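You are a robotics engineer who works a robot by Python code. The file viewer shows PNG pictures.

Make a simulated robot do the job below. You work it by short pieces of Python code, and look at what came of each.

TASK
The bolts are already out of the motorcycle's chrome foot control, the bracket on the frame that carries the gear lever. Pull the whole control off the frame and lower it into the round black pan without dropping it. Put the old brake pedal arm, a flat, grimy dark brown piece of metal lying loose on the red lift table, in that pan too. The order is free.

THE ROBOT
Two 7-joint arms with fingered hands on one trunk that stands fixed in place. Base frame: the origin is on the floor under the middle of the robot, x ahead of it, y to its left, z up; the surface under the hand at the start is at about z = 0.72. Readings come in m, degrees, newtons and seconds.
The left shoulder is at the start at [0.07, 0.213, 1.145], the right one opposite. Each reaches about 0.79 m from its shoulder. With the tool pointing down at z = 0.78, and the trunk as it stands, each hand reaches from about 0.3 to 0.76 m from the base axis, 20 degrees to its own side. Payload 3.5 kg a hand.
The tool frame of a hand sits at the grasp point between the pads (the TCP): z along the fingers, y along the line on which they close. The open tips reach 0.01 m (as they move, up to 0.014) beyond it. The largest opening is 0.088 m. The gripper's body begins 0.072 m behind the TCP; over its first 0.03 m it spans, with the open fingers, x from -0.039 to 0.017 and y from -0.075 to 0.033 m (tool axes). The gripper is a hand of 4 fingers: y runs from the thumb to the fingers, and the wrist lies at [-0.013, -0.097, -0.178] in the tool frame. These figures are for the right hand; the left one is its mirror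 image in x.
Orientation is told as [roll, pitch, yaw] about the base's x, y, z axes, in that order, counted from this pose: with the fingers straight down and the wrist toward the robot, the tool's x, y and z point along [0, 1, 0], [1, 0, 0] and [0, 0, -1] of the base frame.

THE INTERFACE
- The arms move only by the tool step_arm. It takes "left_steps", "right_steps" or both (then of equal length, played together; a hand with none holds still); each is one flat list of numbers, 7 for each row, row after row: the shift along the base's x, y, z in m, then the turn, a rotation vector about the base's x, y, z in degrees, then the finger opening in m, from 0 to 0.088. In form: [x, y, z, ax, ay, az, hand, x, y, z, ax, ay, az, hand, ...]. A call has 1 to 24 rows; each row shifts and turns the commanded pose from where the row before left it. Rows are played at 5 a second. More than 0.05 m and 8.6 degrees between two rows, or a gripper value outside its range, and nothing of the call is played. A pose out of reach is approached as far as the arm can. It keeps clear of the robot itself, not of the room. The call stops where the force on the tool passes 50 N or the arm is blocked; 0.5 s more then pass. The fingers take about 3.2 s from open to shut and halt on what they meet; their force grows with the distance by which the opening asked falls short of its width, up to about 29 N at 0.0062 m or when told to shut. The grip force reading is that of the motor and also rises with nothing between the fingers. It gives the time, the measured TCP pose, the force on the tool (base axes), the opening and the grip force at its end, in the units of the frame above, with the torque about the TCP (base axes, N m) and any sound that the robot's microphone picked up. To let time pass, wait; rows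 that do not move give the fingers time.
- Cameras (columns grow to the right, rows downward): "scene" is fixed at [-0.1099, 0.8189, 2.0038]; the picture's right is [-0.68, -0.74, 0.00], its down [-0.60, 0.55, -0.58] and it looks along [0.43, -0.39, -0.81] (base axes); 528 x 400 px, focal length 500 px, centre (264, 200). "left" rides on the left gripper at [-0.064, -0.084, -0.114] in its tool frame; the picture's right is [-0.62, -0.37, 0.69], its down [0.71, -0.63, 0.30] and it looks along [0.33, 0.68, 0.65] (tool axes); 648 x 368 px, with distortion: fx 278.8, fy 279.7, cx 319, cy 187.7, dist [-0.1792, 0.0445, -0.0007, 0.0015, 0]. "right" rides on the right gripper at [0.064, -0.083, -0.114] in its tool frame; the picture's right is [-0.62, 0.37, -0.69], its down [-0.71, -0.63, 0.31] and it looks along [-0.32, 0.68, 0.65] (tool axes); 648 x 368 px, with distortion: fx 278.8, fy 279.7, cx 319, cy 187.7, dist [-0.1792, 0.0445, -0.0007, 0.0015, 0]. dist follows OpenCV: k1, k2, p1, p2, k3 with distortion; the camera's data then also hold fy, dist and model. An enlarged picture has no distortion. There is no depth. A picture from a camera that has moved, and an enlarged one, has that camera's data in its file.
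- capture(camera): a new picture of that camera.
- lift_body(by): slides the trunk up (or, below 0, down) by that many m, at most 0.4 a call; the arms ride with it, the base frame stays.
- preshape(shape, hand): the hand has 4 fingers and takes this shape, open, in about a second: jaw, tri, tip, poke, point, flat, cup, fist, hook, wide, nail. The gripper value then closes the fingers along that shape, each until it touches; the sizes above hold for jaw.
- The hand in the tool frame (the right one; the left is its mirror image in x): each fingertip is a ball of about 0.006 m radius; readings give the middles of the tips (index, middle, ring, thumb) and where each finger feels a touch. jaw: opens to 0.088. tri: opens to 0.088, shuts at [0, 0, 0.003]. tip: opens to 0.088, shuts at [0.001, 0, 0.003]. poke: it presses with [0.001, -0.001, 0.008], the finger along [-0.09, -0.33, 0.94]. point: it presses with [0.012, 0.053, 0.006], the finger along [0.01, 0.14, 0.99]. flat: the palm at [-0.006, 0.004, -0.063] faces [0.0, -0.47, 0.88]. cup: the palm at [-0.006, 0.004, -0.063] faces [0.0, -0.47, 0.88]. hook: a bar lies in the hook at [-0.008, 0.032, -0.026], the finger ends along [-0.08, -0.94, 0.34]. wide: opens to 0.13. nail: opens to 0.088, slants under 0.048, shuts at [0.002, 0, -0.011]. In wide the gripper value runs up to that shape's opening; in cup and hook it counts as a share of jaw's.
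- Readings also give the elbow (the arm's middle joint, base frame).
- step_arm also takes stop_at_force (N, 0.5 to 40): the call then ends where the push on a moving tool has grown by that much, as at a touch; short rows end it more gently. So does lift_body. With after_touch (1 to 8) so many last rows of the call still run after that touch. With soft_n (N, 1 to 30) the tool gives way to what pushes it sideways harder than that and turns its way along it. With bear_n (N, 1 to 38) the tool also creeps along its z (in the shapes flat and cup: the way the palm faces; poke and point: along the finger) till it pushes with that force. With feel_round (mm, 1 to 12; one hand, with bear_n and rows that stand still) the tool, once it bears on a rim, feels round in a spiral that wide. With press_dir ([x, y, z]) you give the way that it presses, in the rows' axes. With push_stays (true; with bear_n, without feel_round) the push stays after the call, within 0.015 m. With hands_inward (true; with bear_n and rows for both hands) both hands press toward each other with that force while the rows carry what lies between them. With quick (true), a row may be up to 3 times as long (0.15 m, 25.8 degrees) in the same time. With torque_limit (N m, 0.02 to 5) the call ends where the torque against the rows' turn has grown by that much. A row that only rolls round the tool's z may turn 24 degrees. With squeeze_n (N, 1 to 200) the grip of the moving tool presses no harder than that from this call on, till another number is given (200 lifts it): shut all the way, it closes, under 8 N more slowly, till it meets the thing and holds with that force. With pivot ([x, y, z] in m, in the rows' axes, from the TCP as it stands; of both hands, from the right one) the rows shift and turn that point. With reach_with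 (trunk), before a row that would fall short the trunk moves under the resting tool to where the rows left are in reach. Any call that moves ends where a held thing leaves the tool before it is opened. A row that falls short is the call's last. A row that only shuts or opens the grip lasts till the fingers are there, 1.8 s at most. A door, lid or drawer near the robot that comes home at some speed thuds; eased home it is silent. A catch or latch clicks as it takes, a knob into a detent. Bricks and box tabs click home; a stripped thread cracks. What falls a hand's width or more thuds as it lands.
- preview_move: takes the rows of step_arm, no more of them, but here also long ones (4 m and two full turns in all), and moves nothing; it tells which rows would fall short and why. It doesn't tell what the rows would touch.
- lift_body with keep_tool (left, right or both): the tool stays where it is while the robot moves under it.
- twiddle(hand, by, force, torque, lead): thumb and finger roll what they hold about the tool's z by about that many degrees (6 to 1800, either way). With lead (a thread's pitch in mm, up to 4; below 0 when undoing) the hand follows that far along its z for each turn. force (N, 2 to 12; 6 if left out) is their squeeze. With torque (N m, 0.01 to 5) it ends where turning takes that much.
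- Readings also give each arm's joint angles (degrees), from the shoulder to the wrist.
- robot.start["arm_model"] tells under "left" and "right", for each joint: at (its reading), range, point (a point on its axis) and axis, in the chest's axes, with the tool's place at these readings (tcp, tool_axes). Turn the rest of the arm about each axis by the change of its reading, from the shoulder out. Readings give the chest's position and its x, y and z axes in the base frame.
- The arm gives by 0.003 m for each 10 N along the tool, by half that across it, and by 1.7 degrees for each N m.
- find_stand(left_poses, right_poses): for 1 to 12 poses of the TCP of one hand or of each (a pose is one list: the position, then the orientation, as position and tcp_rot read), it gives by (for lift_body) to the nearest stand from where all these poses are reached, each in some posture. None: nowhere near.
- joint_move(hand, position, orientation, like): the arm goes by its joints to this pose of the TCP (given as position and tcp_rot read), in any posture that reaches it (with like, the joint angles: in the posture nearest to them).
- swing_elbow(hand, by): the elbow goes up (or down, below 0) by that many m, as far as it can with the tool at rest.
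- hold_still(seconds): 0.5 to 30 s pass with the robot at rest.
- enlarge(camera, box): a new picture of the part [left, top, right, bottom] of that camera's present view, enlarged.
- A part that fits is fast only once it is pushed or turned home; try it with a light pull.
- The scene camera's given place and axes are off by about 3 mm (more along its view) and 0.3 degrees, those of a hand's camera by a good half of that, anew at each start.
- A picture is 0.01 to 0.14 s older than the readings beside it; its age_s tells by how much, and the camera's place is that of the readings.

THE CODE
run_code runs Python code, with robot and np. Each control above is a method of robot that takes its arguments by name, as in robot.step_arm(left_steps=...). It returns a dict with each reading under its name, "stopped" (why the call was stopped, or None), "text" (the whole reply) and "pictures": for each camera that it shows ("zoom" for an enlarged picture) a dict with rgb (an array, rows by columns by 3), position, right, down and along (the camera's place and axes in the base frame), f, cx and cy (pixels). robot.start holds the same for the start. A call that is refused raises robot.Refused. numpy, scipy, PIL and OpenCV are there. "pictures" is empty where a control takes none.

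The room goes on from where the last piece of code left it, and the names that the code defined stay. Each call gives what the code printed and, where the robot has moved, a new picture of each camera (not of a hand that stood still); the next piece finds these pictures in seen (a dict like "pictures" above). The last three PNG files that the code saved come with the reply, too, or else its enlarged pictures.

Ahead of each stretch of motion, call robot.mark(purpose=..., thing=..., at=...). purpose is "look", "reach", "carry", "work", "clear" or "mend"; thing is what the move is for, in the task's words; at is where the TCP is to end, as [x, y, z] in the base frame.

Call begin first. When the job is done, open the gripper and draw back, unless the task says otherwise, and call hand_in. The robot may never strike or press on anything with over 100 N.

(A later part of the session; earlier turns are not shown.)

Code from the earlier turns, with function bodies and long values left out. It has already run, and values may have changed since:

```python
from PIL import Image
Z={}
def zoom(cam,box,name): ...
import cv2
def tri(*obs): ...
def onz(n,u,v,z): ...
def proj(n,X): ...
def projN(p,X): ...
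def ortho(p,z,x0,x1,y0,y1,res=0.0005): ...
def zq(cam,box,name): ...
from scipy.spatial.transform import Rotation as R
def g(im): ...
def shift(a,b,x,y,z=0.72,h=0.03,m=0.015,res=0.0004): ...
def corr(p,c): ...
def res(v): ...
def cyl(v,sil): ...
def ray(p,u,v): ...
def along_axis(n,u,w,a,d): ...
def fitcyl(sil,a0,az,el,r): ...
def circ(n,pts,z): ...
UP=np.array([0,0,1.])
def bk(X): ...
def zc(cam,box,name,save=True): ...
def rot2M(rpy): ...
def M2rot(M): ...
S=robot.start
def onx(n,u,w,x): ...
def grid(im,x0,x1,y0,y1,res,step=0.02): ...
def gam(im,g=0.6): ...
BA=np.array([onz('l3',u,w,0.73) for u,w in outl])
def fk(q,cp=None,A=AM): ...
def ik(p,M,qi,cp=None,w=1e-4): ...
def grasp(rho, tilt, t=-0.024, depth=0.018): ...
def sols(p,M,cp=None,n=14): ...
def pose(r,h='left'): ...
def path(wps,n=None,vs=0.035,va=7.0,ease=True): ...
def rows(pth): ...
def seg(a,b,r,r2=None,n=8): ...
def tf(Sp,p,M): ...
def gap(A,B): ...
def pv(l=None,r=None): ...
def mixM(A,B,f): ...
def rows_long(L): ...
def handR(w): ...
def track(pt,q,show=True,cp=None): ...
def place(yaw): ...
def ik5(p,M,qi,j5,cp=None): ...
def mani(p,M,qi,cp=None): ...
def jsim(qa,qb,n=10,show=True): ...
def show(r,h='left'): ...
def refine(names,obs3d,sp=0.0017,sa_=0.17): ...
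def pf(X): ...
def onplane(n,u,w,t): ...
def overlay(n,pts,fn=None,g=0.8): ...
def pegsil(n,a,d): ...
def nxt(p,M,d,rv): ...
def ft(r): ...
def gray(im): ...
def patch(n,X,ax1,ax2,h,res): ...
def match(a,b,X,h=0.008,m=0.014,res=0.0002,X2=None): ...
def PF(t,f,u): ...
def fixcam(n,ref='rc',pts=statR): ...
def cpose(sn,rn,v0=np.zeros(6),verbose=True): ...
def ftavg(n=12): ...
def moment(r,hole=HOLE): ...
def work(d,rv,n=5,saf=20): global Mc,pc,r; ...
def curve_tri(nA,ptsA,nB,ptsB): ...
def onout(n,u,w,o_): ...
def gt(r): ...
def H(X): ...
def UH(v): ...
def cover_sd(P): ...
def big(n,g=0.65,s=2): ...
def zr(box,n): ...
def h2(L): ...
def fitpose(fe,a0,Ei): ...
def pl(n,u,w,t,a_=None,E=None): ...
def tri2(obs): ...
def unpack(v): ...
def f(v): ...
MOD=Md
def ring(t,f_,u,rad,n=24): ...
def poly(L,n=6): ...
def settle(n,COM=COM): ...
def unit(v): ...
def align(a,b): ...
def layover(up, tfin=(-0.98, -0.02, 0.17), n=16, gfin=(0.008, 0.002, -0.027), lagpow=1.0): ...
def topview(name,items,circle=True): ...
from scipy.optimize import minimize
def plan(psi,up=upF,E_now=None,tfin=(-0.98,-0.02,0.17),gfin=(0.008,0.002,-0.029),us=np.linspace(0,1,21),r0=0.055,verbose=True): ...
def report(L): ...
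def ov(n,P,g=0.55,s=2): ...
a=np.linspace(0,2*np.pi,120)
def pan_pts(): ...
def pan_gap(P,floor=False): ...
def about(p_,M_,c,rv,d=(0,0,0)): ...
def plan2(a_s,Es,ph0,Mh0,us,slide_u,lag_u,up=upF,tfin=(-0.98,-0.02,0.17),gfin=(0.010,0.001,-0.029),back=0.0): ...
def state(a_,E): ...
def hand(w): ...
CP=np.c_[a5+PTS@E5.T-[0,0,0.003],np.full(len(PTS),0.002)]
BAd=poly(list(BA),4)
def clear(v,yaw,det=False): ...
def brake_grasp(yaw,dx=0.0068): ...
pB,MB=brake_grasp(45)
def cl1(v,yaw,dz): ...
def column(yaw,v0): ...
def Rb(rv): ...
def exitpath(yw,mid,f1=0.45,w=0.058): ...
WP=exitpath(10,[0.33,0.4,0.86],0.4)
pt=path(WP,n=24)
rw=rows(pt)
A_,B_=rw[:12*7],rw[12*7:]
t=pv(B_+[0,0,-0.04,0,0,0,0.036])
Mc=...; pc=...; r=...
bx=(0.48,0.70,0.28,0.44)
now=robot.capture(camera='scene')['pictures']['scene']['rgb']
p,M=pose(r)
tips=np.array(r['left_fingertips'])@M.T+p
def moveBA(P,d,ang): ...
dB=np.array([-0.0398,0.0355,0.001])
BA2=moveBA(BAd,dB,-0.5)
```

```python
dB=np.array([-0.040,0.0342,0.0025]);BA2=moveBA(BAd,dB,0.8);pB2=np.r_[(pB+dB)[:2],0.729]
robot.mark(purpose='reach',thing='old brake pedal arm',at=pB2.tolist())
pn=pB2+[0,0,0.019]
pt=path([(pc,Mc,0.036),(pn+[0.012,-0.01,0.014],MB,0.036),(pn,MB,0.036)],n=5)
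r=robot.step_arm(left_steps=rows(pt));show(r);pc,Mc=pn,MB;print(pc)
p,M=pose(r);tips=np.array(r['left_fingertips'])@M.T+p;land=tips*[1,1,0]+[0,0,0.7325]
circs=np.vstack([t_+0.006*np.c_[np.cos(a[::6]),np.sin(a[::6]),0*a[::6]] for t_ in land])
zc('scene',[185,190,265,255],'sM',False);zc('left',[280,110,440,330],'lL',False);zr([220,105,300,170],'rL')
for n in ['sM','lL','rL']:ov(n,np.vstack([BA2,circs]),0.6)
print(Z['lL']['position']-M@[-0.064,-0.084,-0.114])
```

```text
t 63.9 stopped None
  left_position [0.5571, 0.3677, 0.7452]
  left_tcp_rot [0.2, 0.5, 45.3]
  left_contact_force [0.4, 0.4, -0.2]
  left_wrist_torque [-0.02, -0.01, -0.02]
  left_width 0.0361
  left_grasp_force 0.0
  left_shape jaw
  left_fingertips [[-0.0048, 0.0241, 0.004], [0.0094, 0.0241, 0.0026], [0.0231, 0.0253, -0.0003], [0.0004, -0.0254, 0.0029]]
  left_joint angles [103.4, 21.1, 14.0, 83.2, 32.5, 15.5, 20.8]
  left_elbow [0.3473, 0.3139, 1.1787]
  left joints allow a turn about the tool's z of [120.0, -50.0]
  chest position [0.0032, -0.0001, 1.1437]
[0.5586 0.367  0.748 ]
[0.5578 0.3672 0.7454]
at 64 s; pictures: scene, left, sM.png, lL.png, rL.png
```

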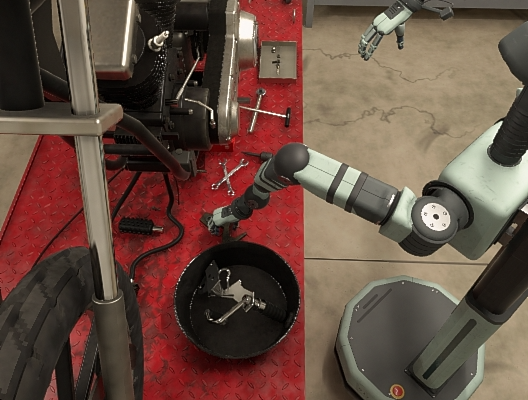

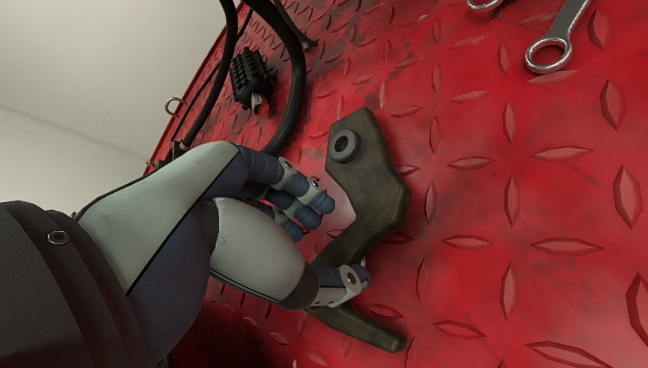

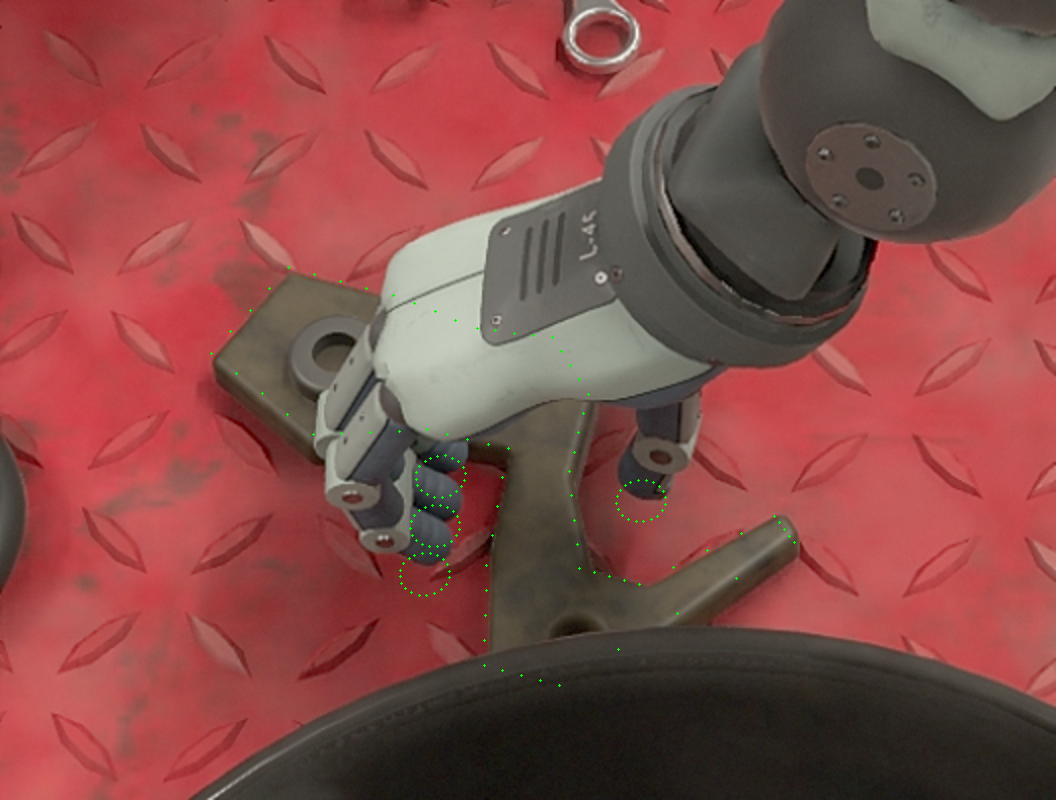

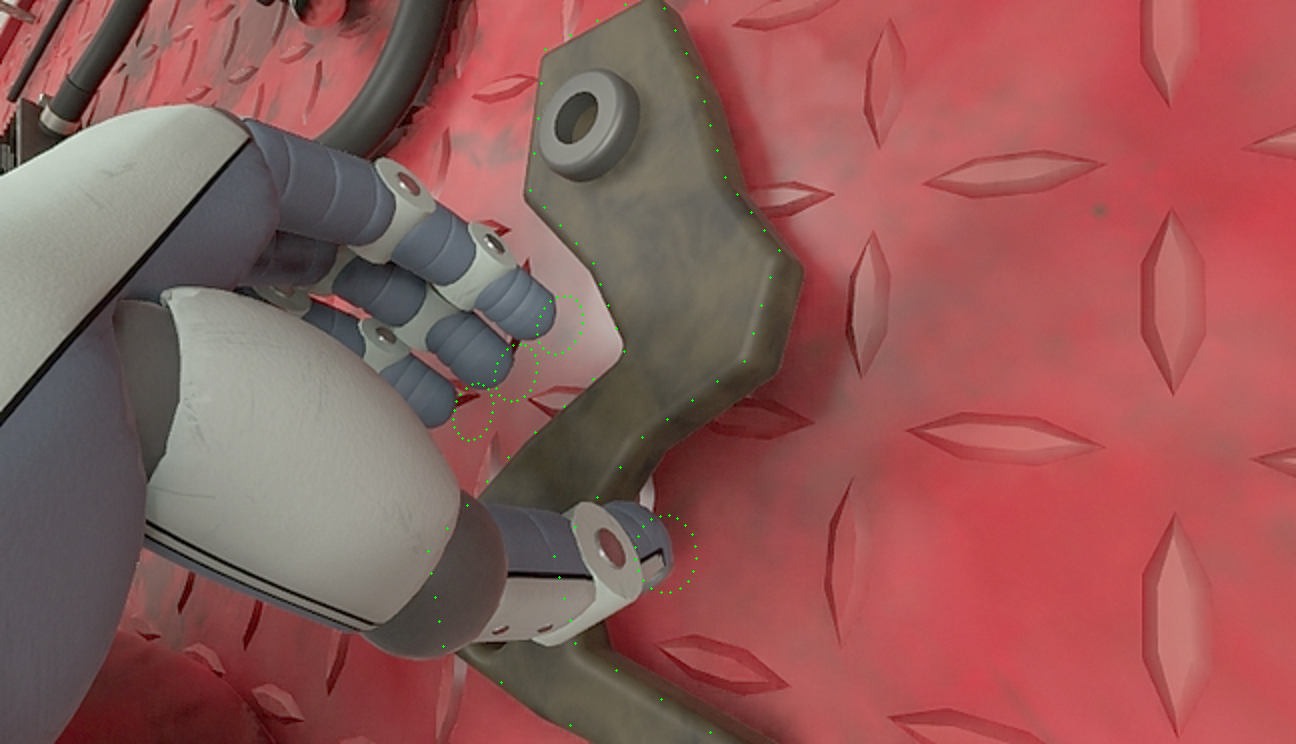

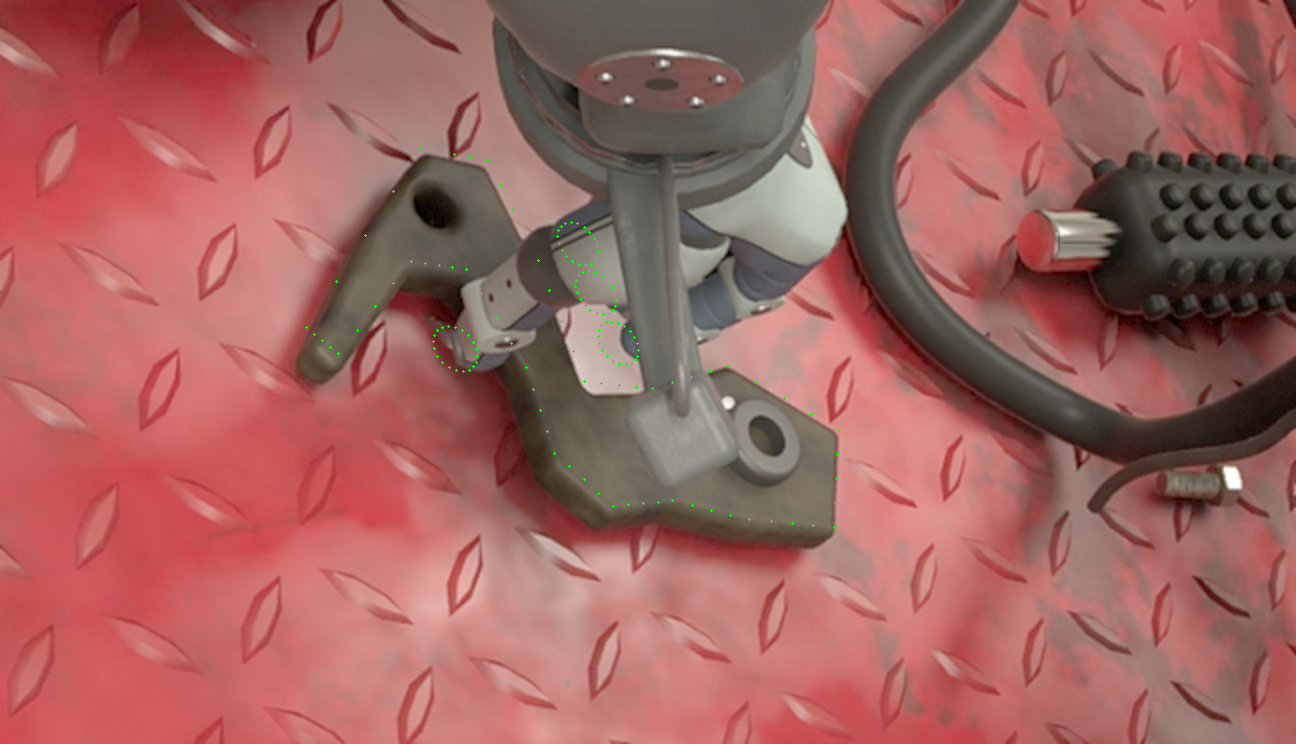

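```python
rw=[0.0012,-0.0012,-0.006,0,0,0,0.036, 0,0,-0.005,0,0,0,0.036]+[0,0,-0.002,0,0,0,0.036]*5
r=robot.step_arm(left_steps=rw,stop_at_force=3);show(r)
p,M=pose(r)
if p[2]<0.7335:
    r=robot.step_arm(left_steps=[0,0,0.0005,0,0,0,0.03, 0,0,0,0,0,0,0, 0,0,0,0,0,0,0]);show(r)
    zc('left',[280,100,440,340],'lM',False);big('lM',0.6);zc('scene',[185,190,265,255],'sN',False);big('sN',0.6)
```

```text
t 66.0 stopped stopped in row 7 (left hand): the force on the tool changed by as much as was asked; the commanded pose now lies on the row's line, as far along as the tool got
  left_position [0.5576, 0.3654, 0.7295]
  left_tcp_rot [0.2, 0.4, 45.3]
  left_contact_force [0.9, -0.3, 1.3]
  left_wrist_torque [0.0, -0.02, 0.0]
  left_width 0.0354
  left_grasp_force 0.1
  left_shape jaw
  left_fingertips [[-0.0048, 0.0241, 0.004], [0.0094, 0.0241, 0.0026], [0.0231, 0.0253, -0.0003], [0.0004, -0.0254, 0.0029]]
  left_touch [None, [0.0057, 0.0232, 0.0099], None, None]
  left_joint angles [100.4, 20.4, 14.2, 80.4, 31.7, 15.6, 21.0]
  left_elbow [0.3512, 0.3097, 1.1668]
  left joints allow a turn about the tool's z of [100.0, -50.0]
  chest position [0.0031, -0.0002, 1.1437]
t 67.3 stopped None
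  left_position [0.5587, 0.3664, 0.7303]
  left_tcp_rot [0.1, 0.4, 45.0]
  left_contact_force [-0.2, 0.9, -0.7]
  left_mean force [0.11, -0.1, 0.03]
  left_wrist_torque [-0.03, -0.01, -0.05]
  left_width 0.0182
  left_grasp_force 29.0
  left_shape jaw
  left_fingertips [[-0.004, 0.014, 0.0025], [0.0087, 0.016, 0.003], [0.023, 0.0158, 0.0002], [-0.002, -0.0083, -0.0002]]
  left_touch [[-0.0042, 0.011, 0.0021], [0.0084, 0.012, 0.0033], [0.0234, 0.0124, 0.0], [-0.0018, -0.0055, 0.0001]]
  left_joint angles [100.4, 20.4, 14.2, 80.4, 31.7, 15.6, 21.0]
  left_elbow [0.3512, 0.3097, 1.1668]
  left joints allow a turn about the tool's z of [100.0, -50.0]
  chest position [0.0033, -0.0, 1.1438]
at 67 s; pictures: scene, left, lM.png, sN.png
```

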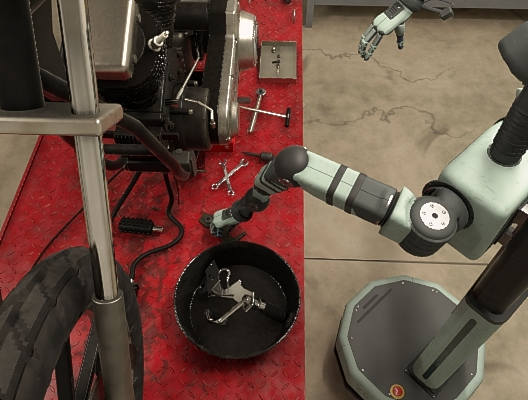

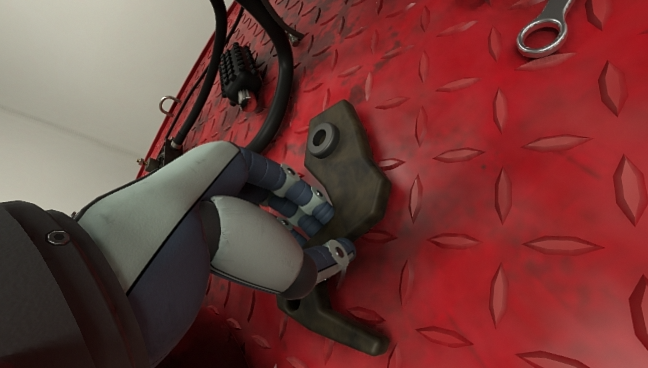

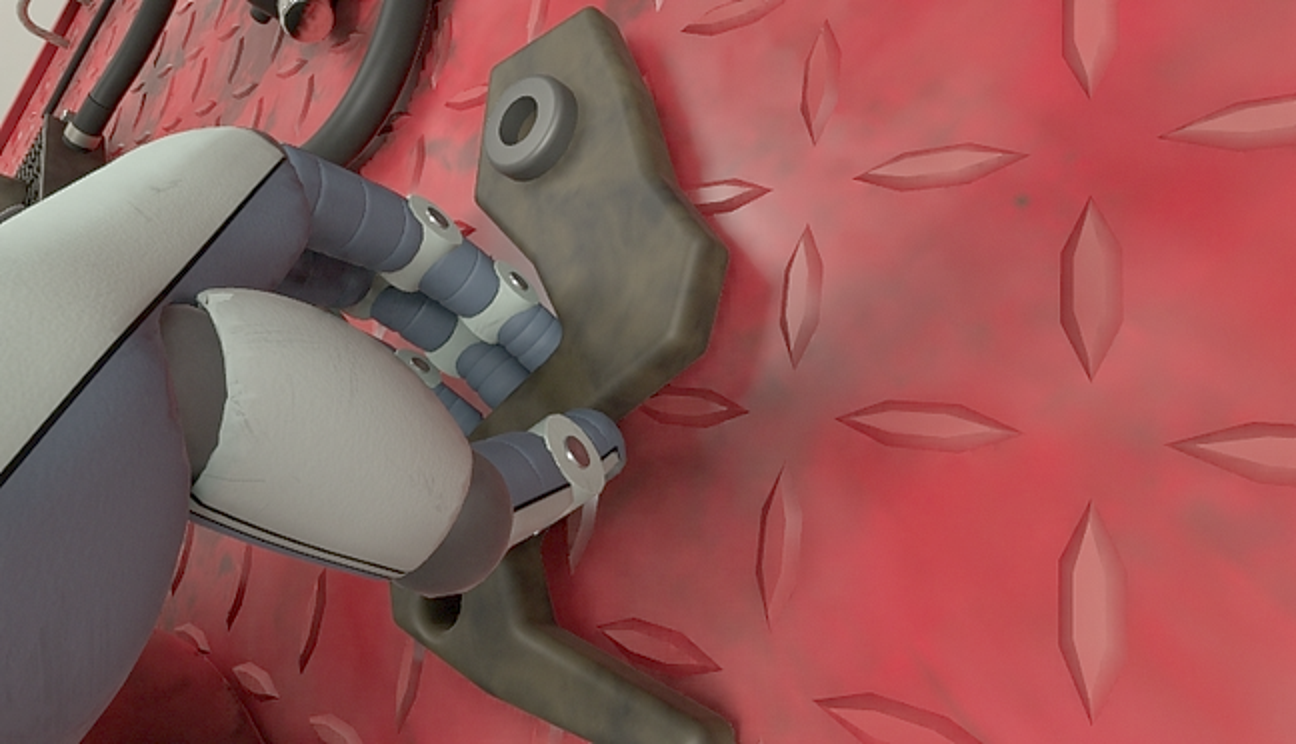

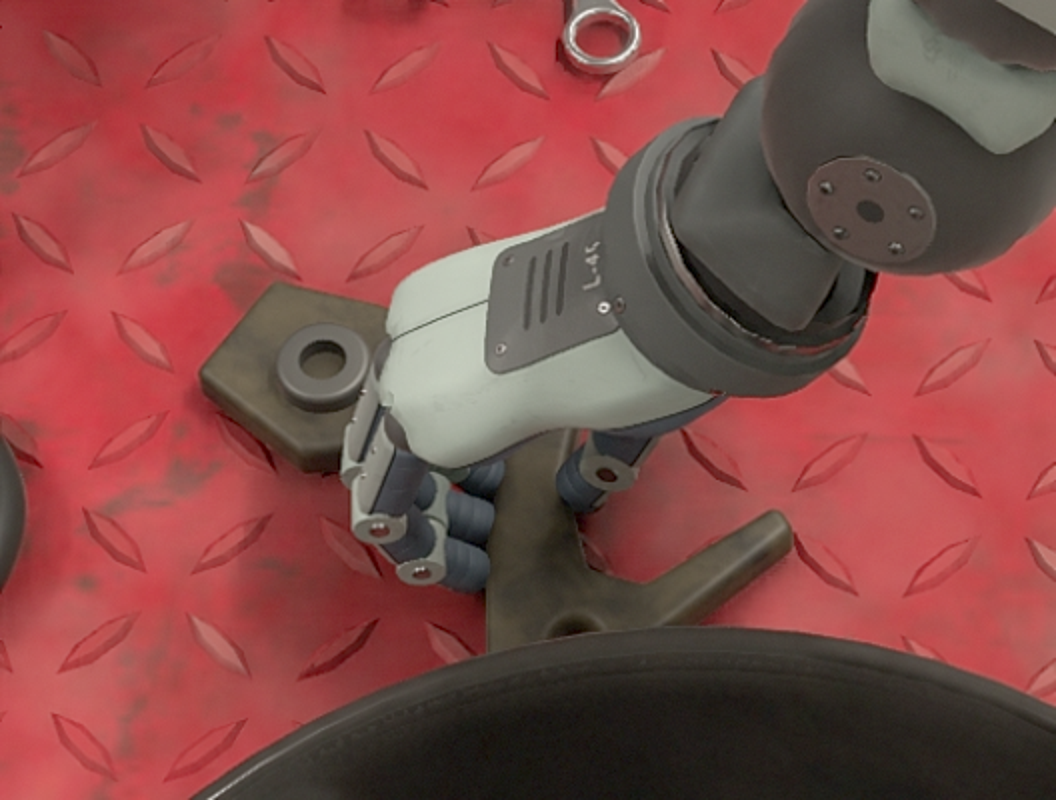

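```python
pb0,Mb0=pose(r)
robot.mark(purpose='carry',thing='old brake pedal arm',at=[0.345,0.425,0.735])
r=robot.step_arm(left_steps=[0,0,0.004,0,0,0,0, 0,0,0.006,0,0,0,0, 0,0,0.008,0,0,0,0, 0,0,0.008,0,0,0,0]);show(r)
p,M=pose(r)
zc('left',[280,85,440,368],'lN',False);big('lN',0.6);zc('scene',[185,185,265,255],'sO',False);big('sO',0.6);zr([220,100,300,170],'rM');big('rM')
```

```text
t 68.6 stopped None
  left_position [0.56, 0.3673, 0.7555]
  left_tcp_rot [0.2, 0.3, 45.2]
  left_contact_force [-1.1, -0.3, -2.6]
  left_wrist_torque [-0.03, 0.07, 0.04]
  left_width 0.017
  left_grasp_force 29.0
  left_shape jaw
  left_fingertips [[-0.004, 0.0154, 0.0036], [0.0087, 0.016, 0.003], [0.0227, 0.0156, 0.0], [-0.0029, -0.0083, -0.0003]]
  left_touch [[-0.0046, 0.0122, 0.0011], [0.009, 0.0117, 0.0032], [0.0234, 0.0106, 0.0001], [-0.0019, -0.0048, 0.0]]
  left_joint angles [105.0, 21.0, 13.8, 84.0, 33.1, 14.9, 20.7]
  left_elbow [0.3464, 0.3113, 1.1885]
  left joints allow a turn about the tool's z of [120.0, -60.0]
  chest position [0.0036, 0.0001, 1.1437]
at 69 s; pictures: scene, left, lN.png, sO.png, rM.png
```

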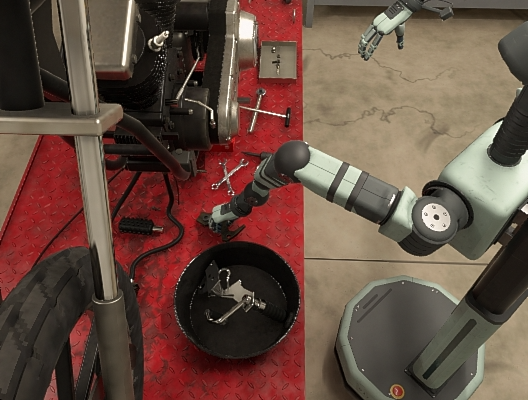

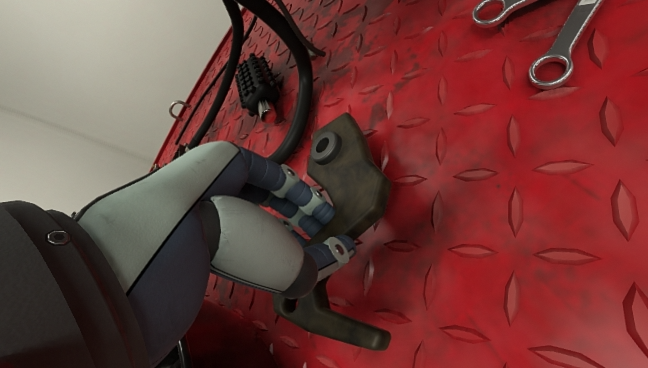

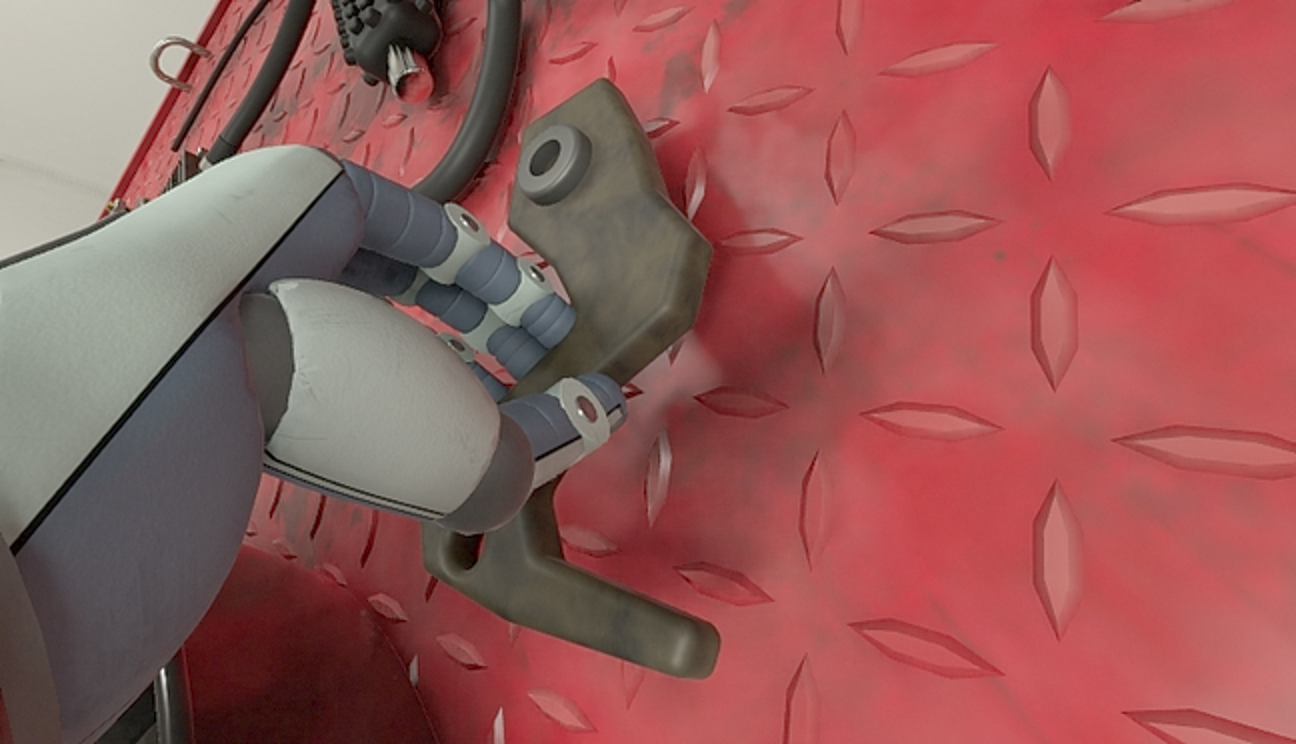

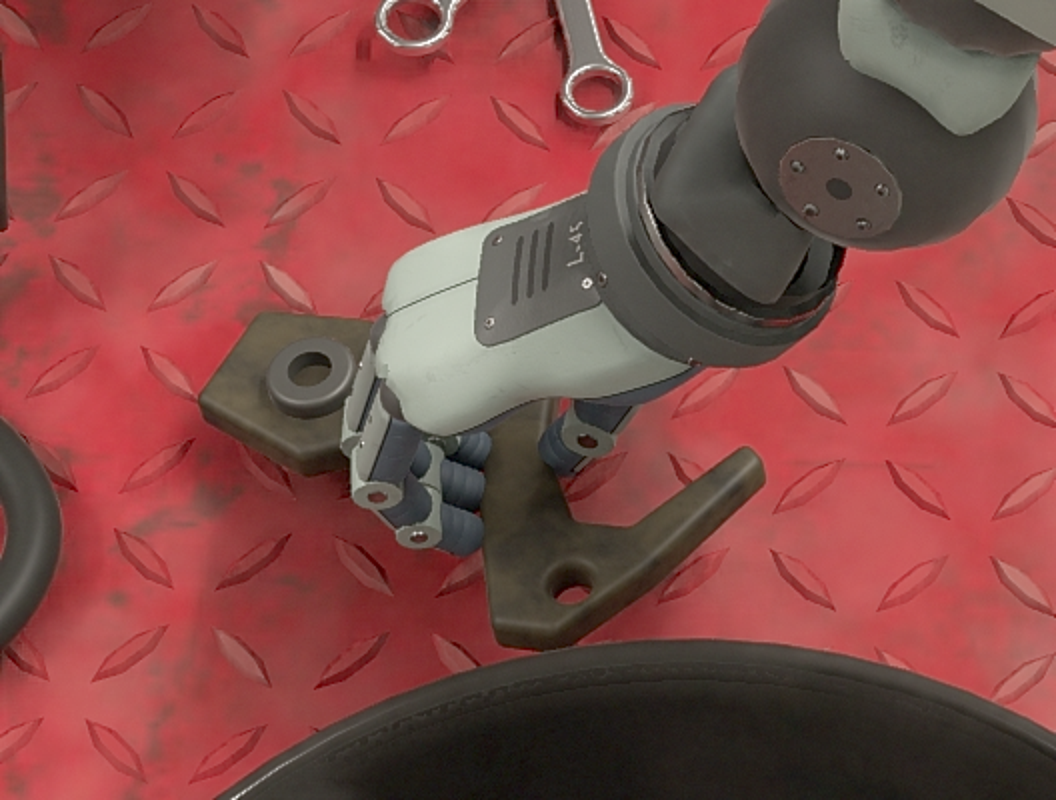

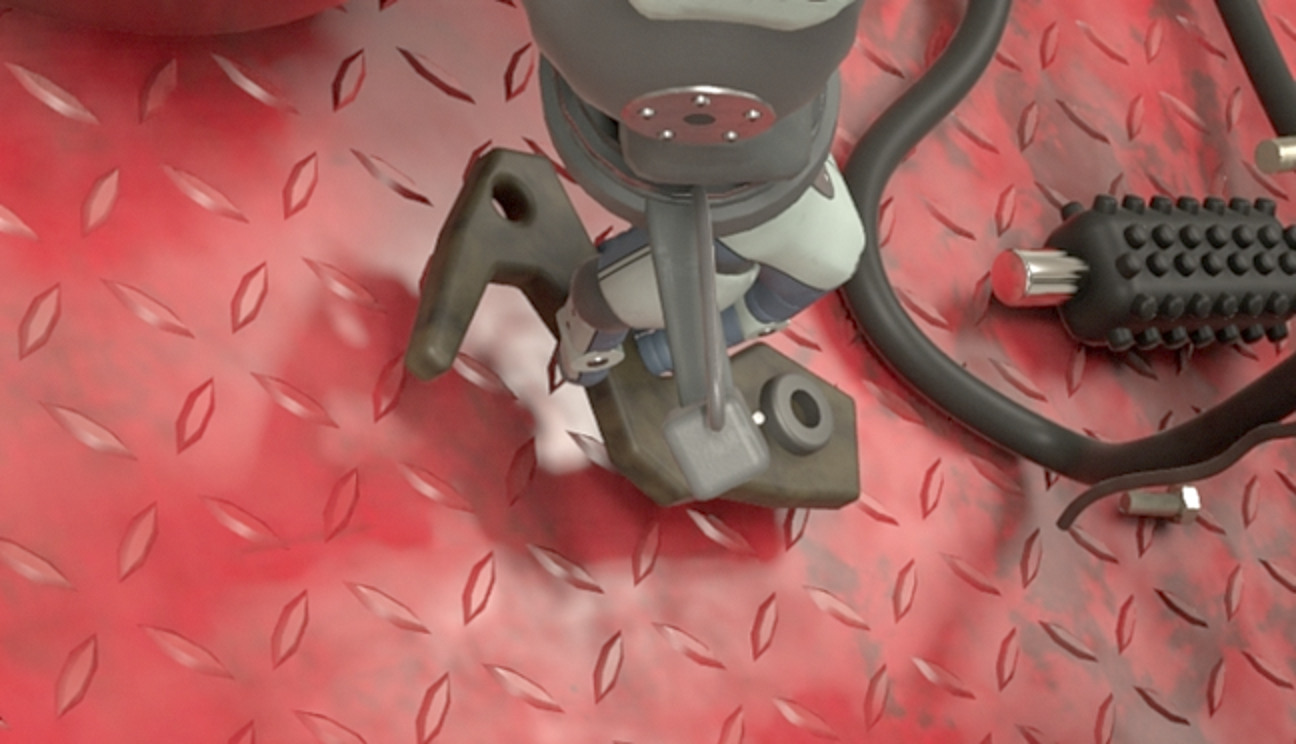

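```python
g0={'boss':h2([('sL',337,350),('lL',577,118),('rL',767,437)]),'hole':h2([('lK',493,624),('rK',381,118),('rL',438,204)]),'tail':h2([('sL',783,530),('rK',284,244),('rL',320,360)]),
'far':h2([('sL',292,272),('lK',646,59),('rL',836,432)]),'far2':h2([('sL',214,360),('lL',541,58)]),'elbow':h2([('lK',449,558),('rK',417,88),('rL',486,169)])}
g0['far']=h2([('sL',292,272),('lK',646,59),('rL',833,527)]);g0['far2']+=h2([('rL',836,432)])
O_=np.array([0.56,0.367,0.7325])
for k_,o in g0.items():X,e=tri(*o);MOD['b_'+k_]=X-O_;print(k_,X,e)
g1={'b_boss':h2([('sO',309,370),('lN',545,157),('rM',805,409)]),'b_hole':h2([('sO',566,577),('rM',510,198)]),'b_tail':h2([('sO',750,458),('rM',431,354),('lN',680,660)]),
'b_far':h2([('sO',260,313),('lN',604,78),('rM',855,490)]),'b_far2':h2([('sO',199,398),('lN',526,130),('rM',856,400)]),'b_elbow':h2([('rM',548,157),('sO',495,622)])}
ab,Eb=fitpose(g1,O_+[0,0,0.025],np.eye(3));print(ab,R.from_matrix(Eb).as_rotvec(degrees=True),M.T@R.from_matrix(Eb).as_rotvec(degrees=True))
top=BA2-O_;top=np.vstack([top,MOD['b_tail']*[1,1,0]+[0.005,-0.002,0],MOD['b_tail']*[1,1,0]+[-0.005,-0.002,0]]);BP=np.vstack([top,top-[0,0,0.0125]])
print('lowest',(ab+BP@Eb.T)[:,2].min())
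for t_ in r['left_touch']:print(Eb.T@(p+M@t_-ab))
ov('lN',ab+BP@Eb.T)
```

```text
boss [0.6203 0.379  0.7389] [0.0005, 0.0013, 0.0015]
hole [0.5214 0.3853 0.7345] [0.0014, 0.0007, 0.0007]
tail [0.5114 0.3283 0.7282] [0.0002, 0.0004, 0.0004]
far [0.6497 0.3704 0.7329] [0.0006, 0.0005, 0.0006]
far2 [0.6426 0.4008 0.7319] [0.0004, 0.0011, 0.0013]
elbow [0.5289 0.4048 0.7336] [0.0014, 0.0011, 0.0007]
[('b_boss', 'sO', 0.5), ('b_boss', 'lN', 1.0), ('b_boss', 'rM', 1.7), ('b_hole', 'sO', 0.2), ('b_hole', 'rM', 1.5), ('b_tail', 'sO', 1.0), ('b_tail', 'rM', 0.6), ('b_tail', 'lN', 2.3), ('b_far', 'sO', 1.2), ('b_far', 'lN', 1.0), ('b_far', 'rM', 0.8), ('b_far2', 'sO', 0.2), ('b_far2', 'lN', 0.9), ('b_far2', 'rM', 2.8), ('b_elbow', 'rM', 0.6), ('b_elbow', 'sO', 1.7)]
[0.5625 0.3707 0.7572] [-2.8504  7.4748  6.6739] [ 7.3129  3.2604 -6.6656]
lowest 0.7323383706474774
[ 0.0099  0.001  -0.0016]
[ 0.0013  0.0114 -0.0043]
[-0.0089  0.0219 -0.0021]
[-0.0051 -0.0075 -0.0027]
at 69 s; pictures: lN.png
```

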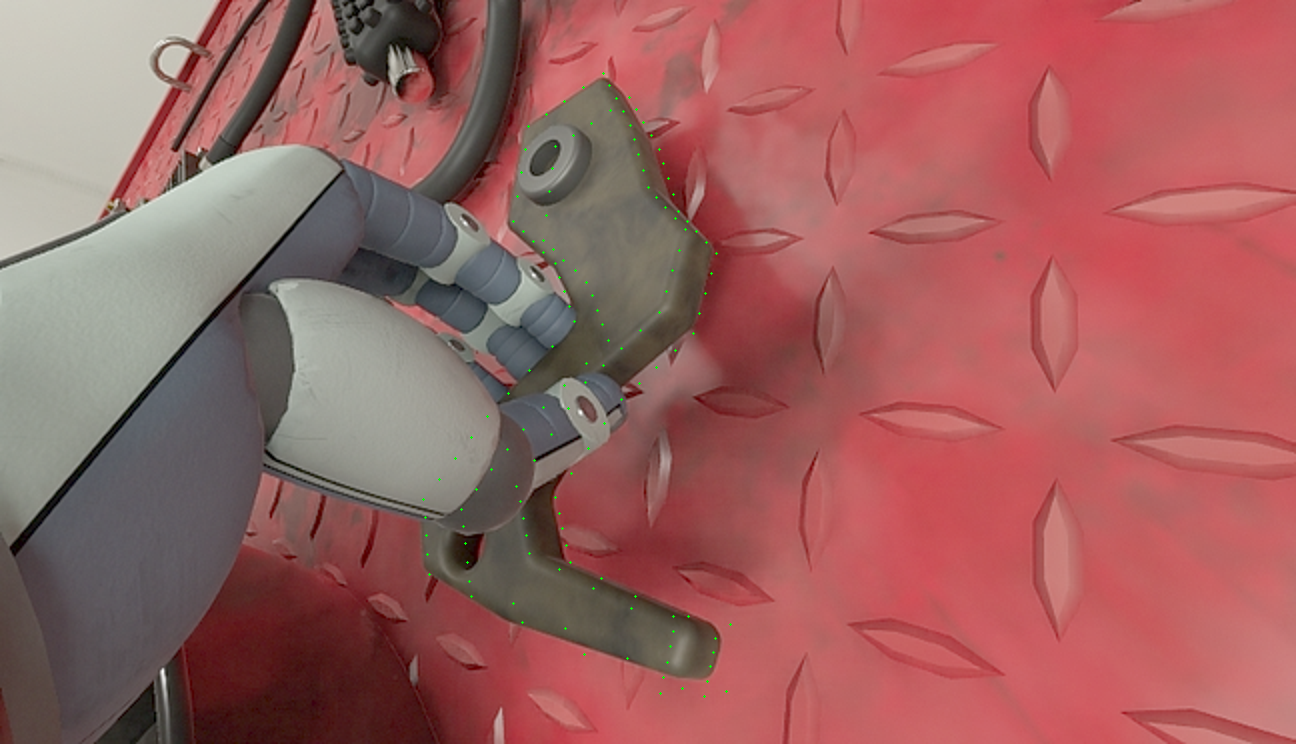

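```python
r=robot.hold_still(seconds=1.0);show(r)
zc('left',[280,85,440,368],'lO',False)
def imshift(A,B,u,w,h=18,m=14):
    c=cv2.matchTemplate(gray(Z[B]['rgb'])[w-h-m:w+h+m,u-h-m:u+h+m],gray(Z[A]['rgb'])[w-h:w+h,u-h:u+h],cv2.TM_CCOEFF_NORMED);c=cv2.resize(c,None,fx=8,fy=8,interpolation=cv2.INTER_CUBIC);i,j=np.unravel_index(c.argmax(),c.shape);return (j-3.5)/8-m,(i-3.5)/8-m,c.max()
print('boss',imshift('lN','lO',276,82),'tail',imshift('lN','lO',343,322,14))
Bin=(ab+BP@Eb.T-p)@M;Ebin=M.T@Eb;abin=M.T@(ab-p)
HB=hand(0.022)+[0,0.002,0,0]
lvl=align(Eb[:,2],UP).as_matrix()@M
def Mplace(yaw,lean=0):
    Mh=Rb([0,0,yaw-45])@lvl;return Rb(-lean*Mh[:,0])@Mh
def cl1(v,Mh,dz):
    ph=np.r_[v,0.735+dz];Bp=np.c_[Bin@Mh.T+ph,np.full(len(Bin),0.0005)];Hh=tf(HB,ph,Mh)
    return np.array([pan_gap(Bp),gap(Bp,CP),pan_gap(Hh),gap(Hh,CP)])
def column(Mh,v0,dzs=(0,0.015,0.03,0.05,0.07,0.1)):
    out=[]
    for dz in dzs:
        s=minimize(lambda v:-min(0.02,cl1(v,Mh,dz).min())+0.05*np.linalg.norm(v-v0),v0,method='Nelder-Mead',options=dict(xatol=5e-4,fatol=1e-4,initial_simplex=[v0,v0+[0.008,0],v0+[0,0.008]]));v0=s.x;out.append(np.r_[s.x,cl1(s.x,Mh,dz).min()])
    return np.array(out)
for yaw in (20,28,36,45,55):print(yaw,M2rot(Mplace(yaw)).round(1),column(Mplace(yaw),np.array([0.35,0.42])).round(3).tolist())
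```

```text
t 69.6 stopped None
  left_position [0.5602, 0.3673, 0.7552]
  left_tcp_rot [0.2, 0.3, 45.2]
  left_contact_force [0.1, -0.3, -2.7]
  left_mean force [-0.05, 0.0, -3.44]
  left_wrist_torque [-0.03, 0.12, 0.02]
  left_width 0.016
  left_grasp_force 29.2
  left_shape jaw
  left_fingertips [[-0.0044, 0.0138, 0.0032], [0.0094, 0.0163, 0.0034], [0.0237, 0.0161, 0.0004], [-0.0016, -0.0093, 0.0005]]
  left_touch [[-0.0069, 0.0113, 0.0033], [0.0087, 0.0125, 0.0033], [0.023, 0.0132, -0.0004], [0.0007, -0.0059, 0.0012]]
  left_joint angles [105.0, 21.0, 13.8, 83.9, 33.1, 14.9, 20.7]
  left_elbow [0.3464, 0.3113, 1.1885]
  chest position [0.0037, 0.0002, 1.1437]
boss (np.float64(10.0625), np.float64(-3.6875), np.float32(0.93590677)) tail (np.float64(-14.3125), np.float64(10.3125), np.float32(0.97622216))
20 [-2.7 -7.2 20.4] [[0.33, 0.421, 0.005], [0.328, 0.419, 0.007], [0.329, 0.415, 0.008], [0.336, 0.413, 0.009], [0.342, 0.411, 0.01], [0.331, 0.398, 0.02]]
28 [-2.7 -7.2 28.4] [[0.341, 0.424, 0.008], [0.341, 0.417, 0.007], [0.341, 0.414, 0.009], [0.347, 0.416, 0.012], [0.351, 0.413, 0.013], [0.35, 0.402, 0.02]]
36 [-2.7 -7.2 36.4] [[0.342, 0.428, 0.008], [0.347, 0.417, 0.005], [0.352, 0.415, 0.009], [0.351, 0.414, 0.014], [0.355, 0.411, 0.017], [0.355, 0.405, 0.02]]
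45 [-2.7 -7.2 45.4] [[0.345, 0.432, 0.009], [0.331, 0.428, 0.003], [0.358, 0.416, 0.007], [0.355, 0.416, 0.012], [0.363, 0.412, 0.016], [0.363, 0.41, 0.02]]
55 [-2.7 -7.2 55.4] [[0.347, 0.434, 0.008], [0.335, 0.43, 0.004], [0.363, 0.419, 0.006], [0.357, 0.42, 0.011], [0.376, 0.41, 0.01], [0.382, 0.405, 0.02]]
at 70 s; pictures: scene, 218_zoom.png
```

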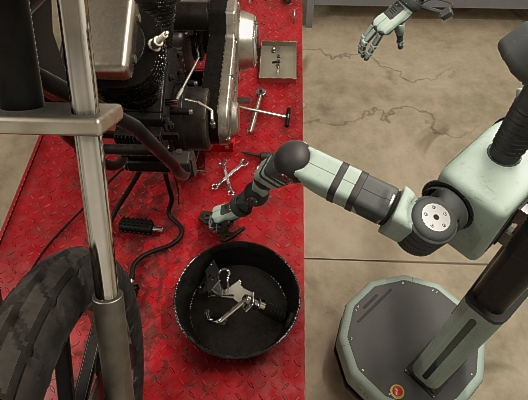

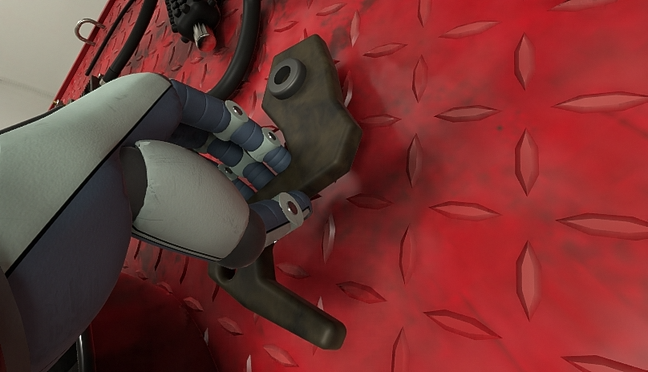

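```python
p,M=pose(r)
zc('scene',[185,185,265,255],'sP',False);zr([220,100,300,170],'rN')
def trackB(gprev,nmap,h=14,m=30):
    out={}
    for k_,ob in gprev.items():
        out[k_]=[]
        for n,u,w in ob:
            A=cv2.copyMakeBorder(gray(Z[n]['rgb']),60,60,60,60,cv2.BORDER_REPLICATE);B=cv2.copyMakeBorder(gray(Z[nmap[n]]['rgb']),60,60,60,60,cv2.BORDER_REPLICATE)
            ui,wi=int(u)+60,int(w)+60
            c=cv2.matchTemplate(B[wi-h-m:wi+h+m,ui-h-m:ui+h+m],A[wi-h:wi+h,ui-h:ui+h],cv2.TM_CCOEFF_NORMED);c=cv2.resize(c,None,fx=8,fy=8,interpolation=cv2.INTER_CUBIC);i,j=np.unravel_index(c.argmax(),c.shape)
            if c.max()>0.75:out[k_].append((nmap[n],u+(j-3.5)/8-m,w+(i-3.5)/8-m))
    return out
g2=trackB(g1,dict(sO='sP',lN='lO',rM='rN'))
ab2,Eb2=fitpose(g2,ab,Eb);print(ab2,R.from_matrix(Eb2).as_rotvec(degrees=True),M.T@R.from_matrix(Eb2).as_rotvec(degrees=True))
print('lowest',(ab2+BP@Eb2.T)[:,2].min())
for t_,f_ in zip(r['left_touch'],r['left_fingertips']):print(Eb2.T@(p+M@t_-ab2),Eb2.T@(p+M@f_-ab2))
big('sP',0.6);zc('left',[295,185,375,280],'lP',False);big('lP',0.6);big('rN')
```

```text
[('b_boss', 'sP', 0.3), ('b_boss', 'lO', 0.7), ('b_boss', 'rN', 1.9), ('b_hole', 'sP', 0.4), ('b_hole', 'rN', 0.7), ('b_tail', 'sP', 0.8), ('b_tail', 'rN', 0.5), ('b_tail', 'lO', 2.4), ('b_far', 'sP', 9.8), ('b_far', 'lO', 1.1), ('b_far', 'rN', 0.9), ('b_far2', 'sP', 0.3), ('b_far2', 'lO', 8.0), ('b_far2', 'rN', 13.0), ('b_elbow', 'rN', 3.4), ('b_elbow', 'sP', 1.5)]
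[0.5622 0.3704 0.7564] [-4.1588  7.1758  0.7743] [ 8.0099  2.1573 -0.7577]
lowest 0.7311588094114501
[ 0.0114  0.0001 -0.0032] [ 0.0114  0.0037 -0.0028]
[ 0.0013  0.0121 -0.0035] [ 0.0035  0.0153 -0.0031]
[-0.0086  0.0226 -0.0002] [-0.007   0.0252 -0.0007]
[-0.0063 -0.0065 -0.0037] [-0.0072 -0.0106 -0.0033]
at 70 s; pictures: sP.png, lP.png, rN.png
```

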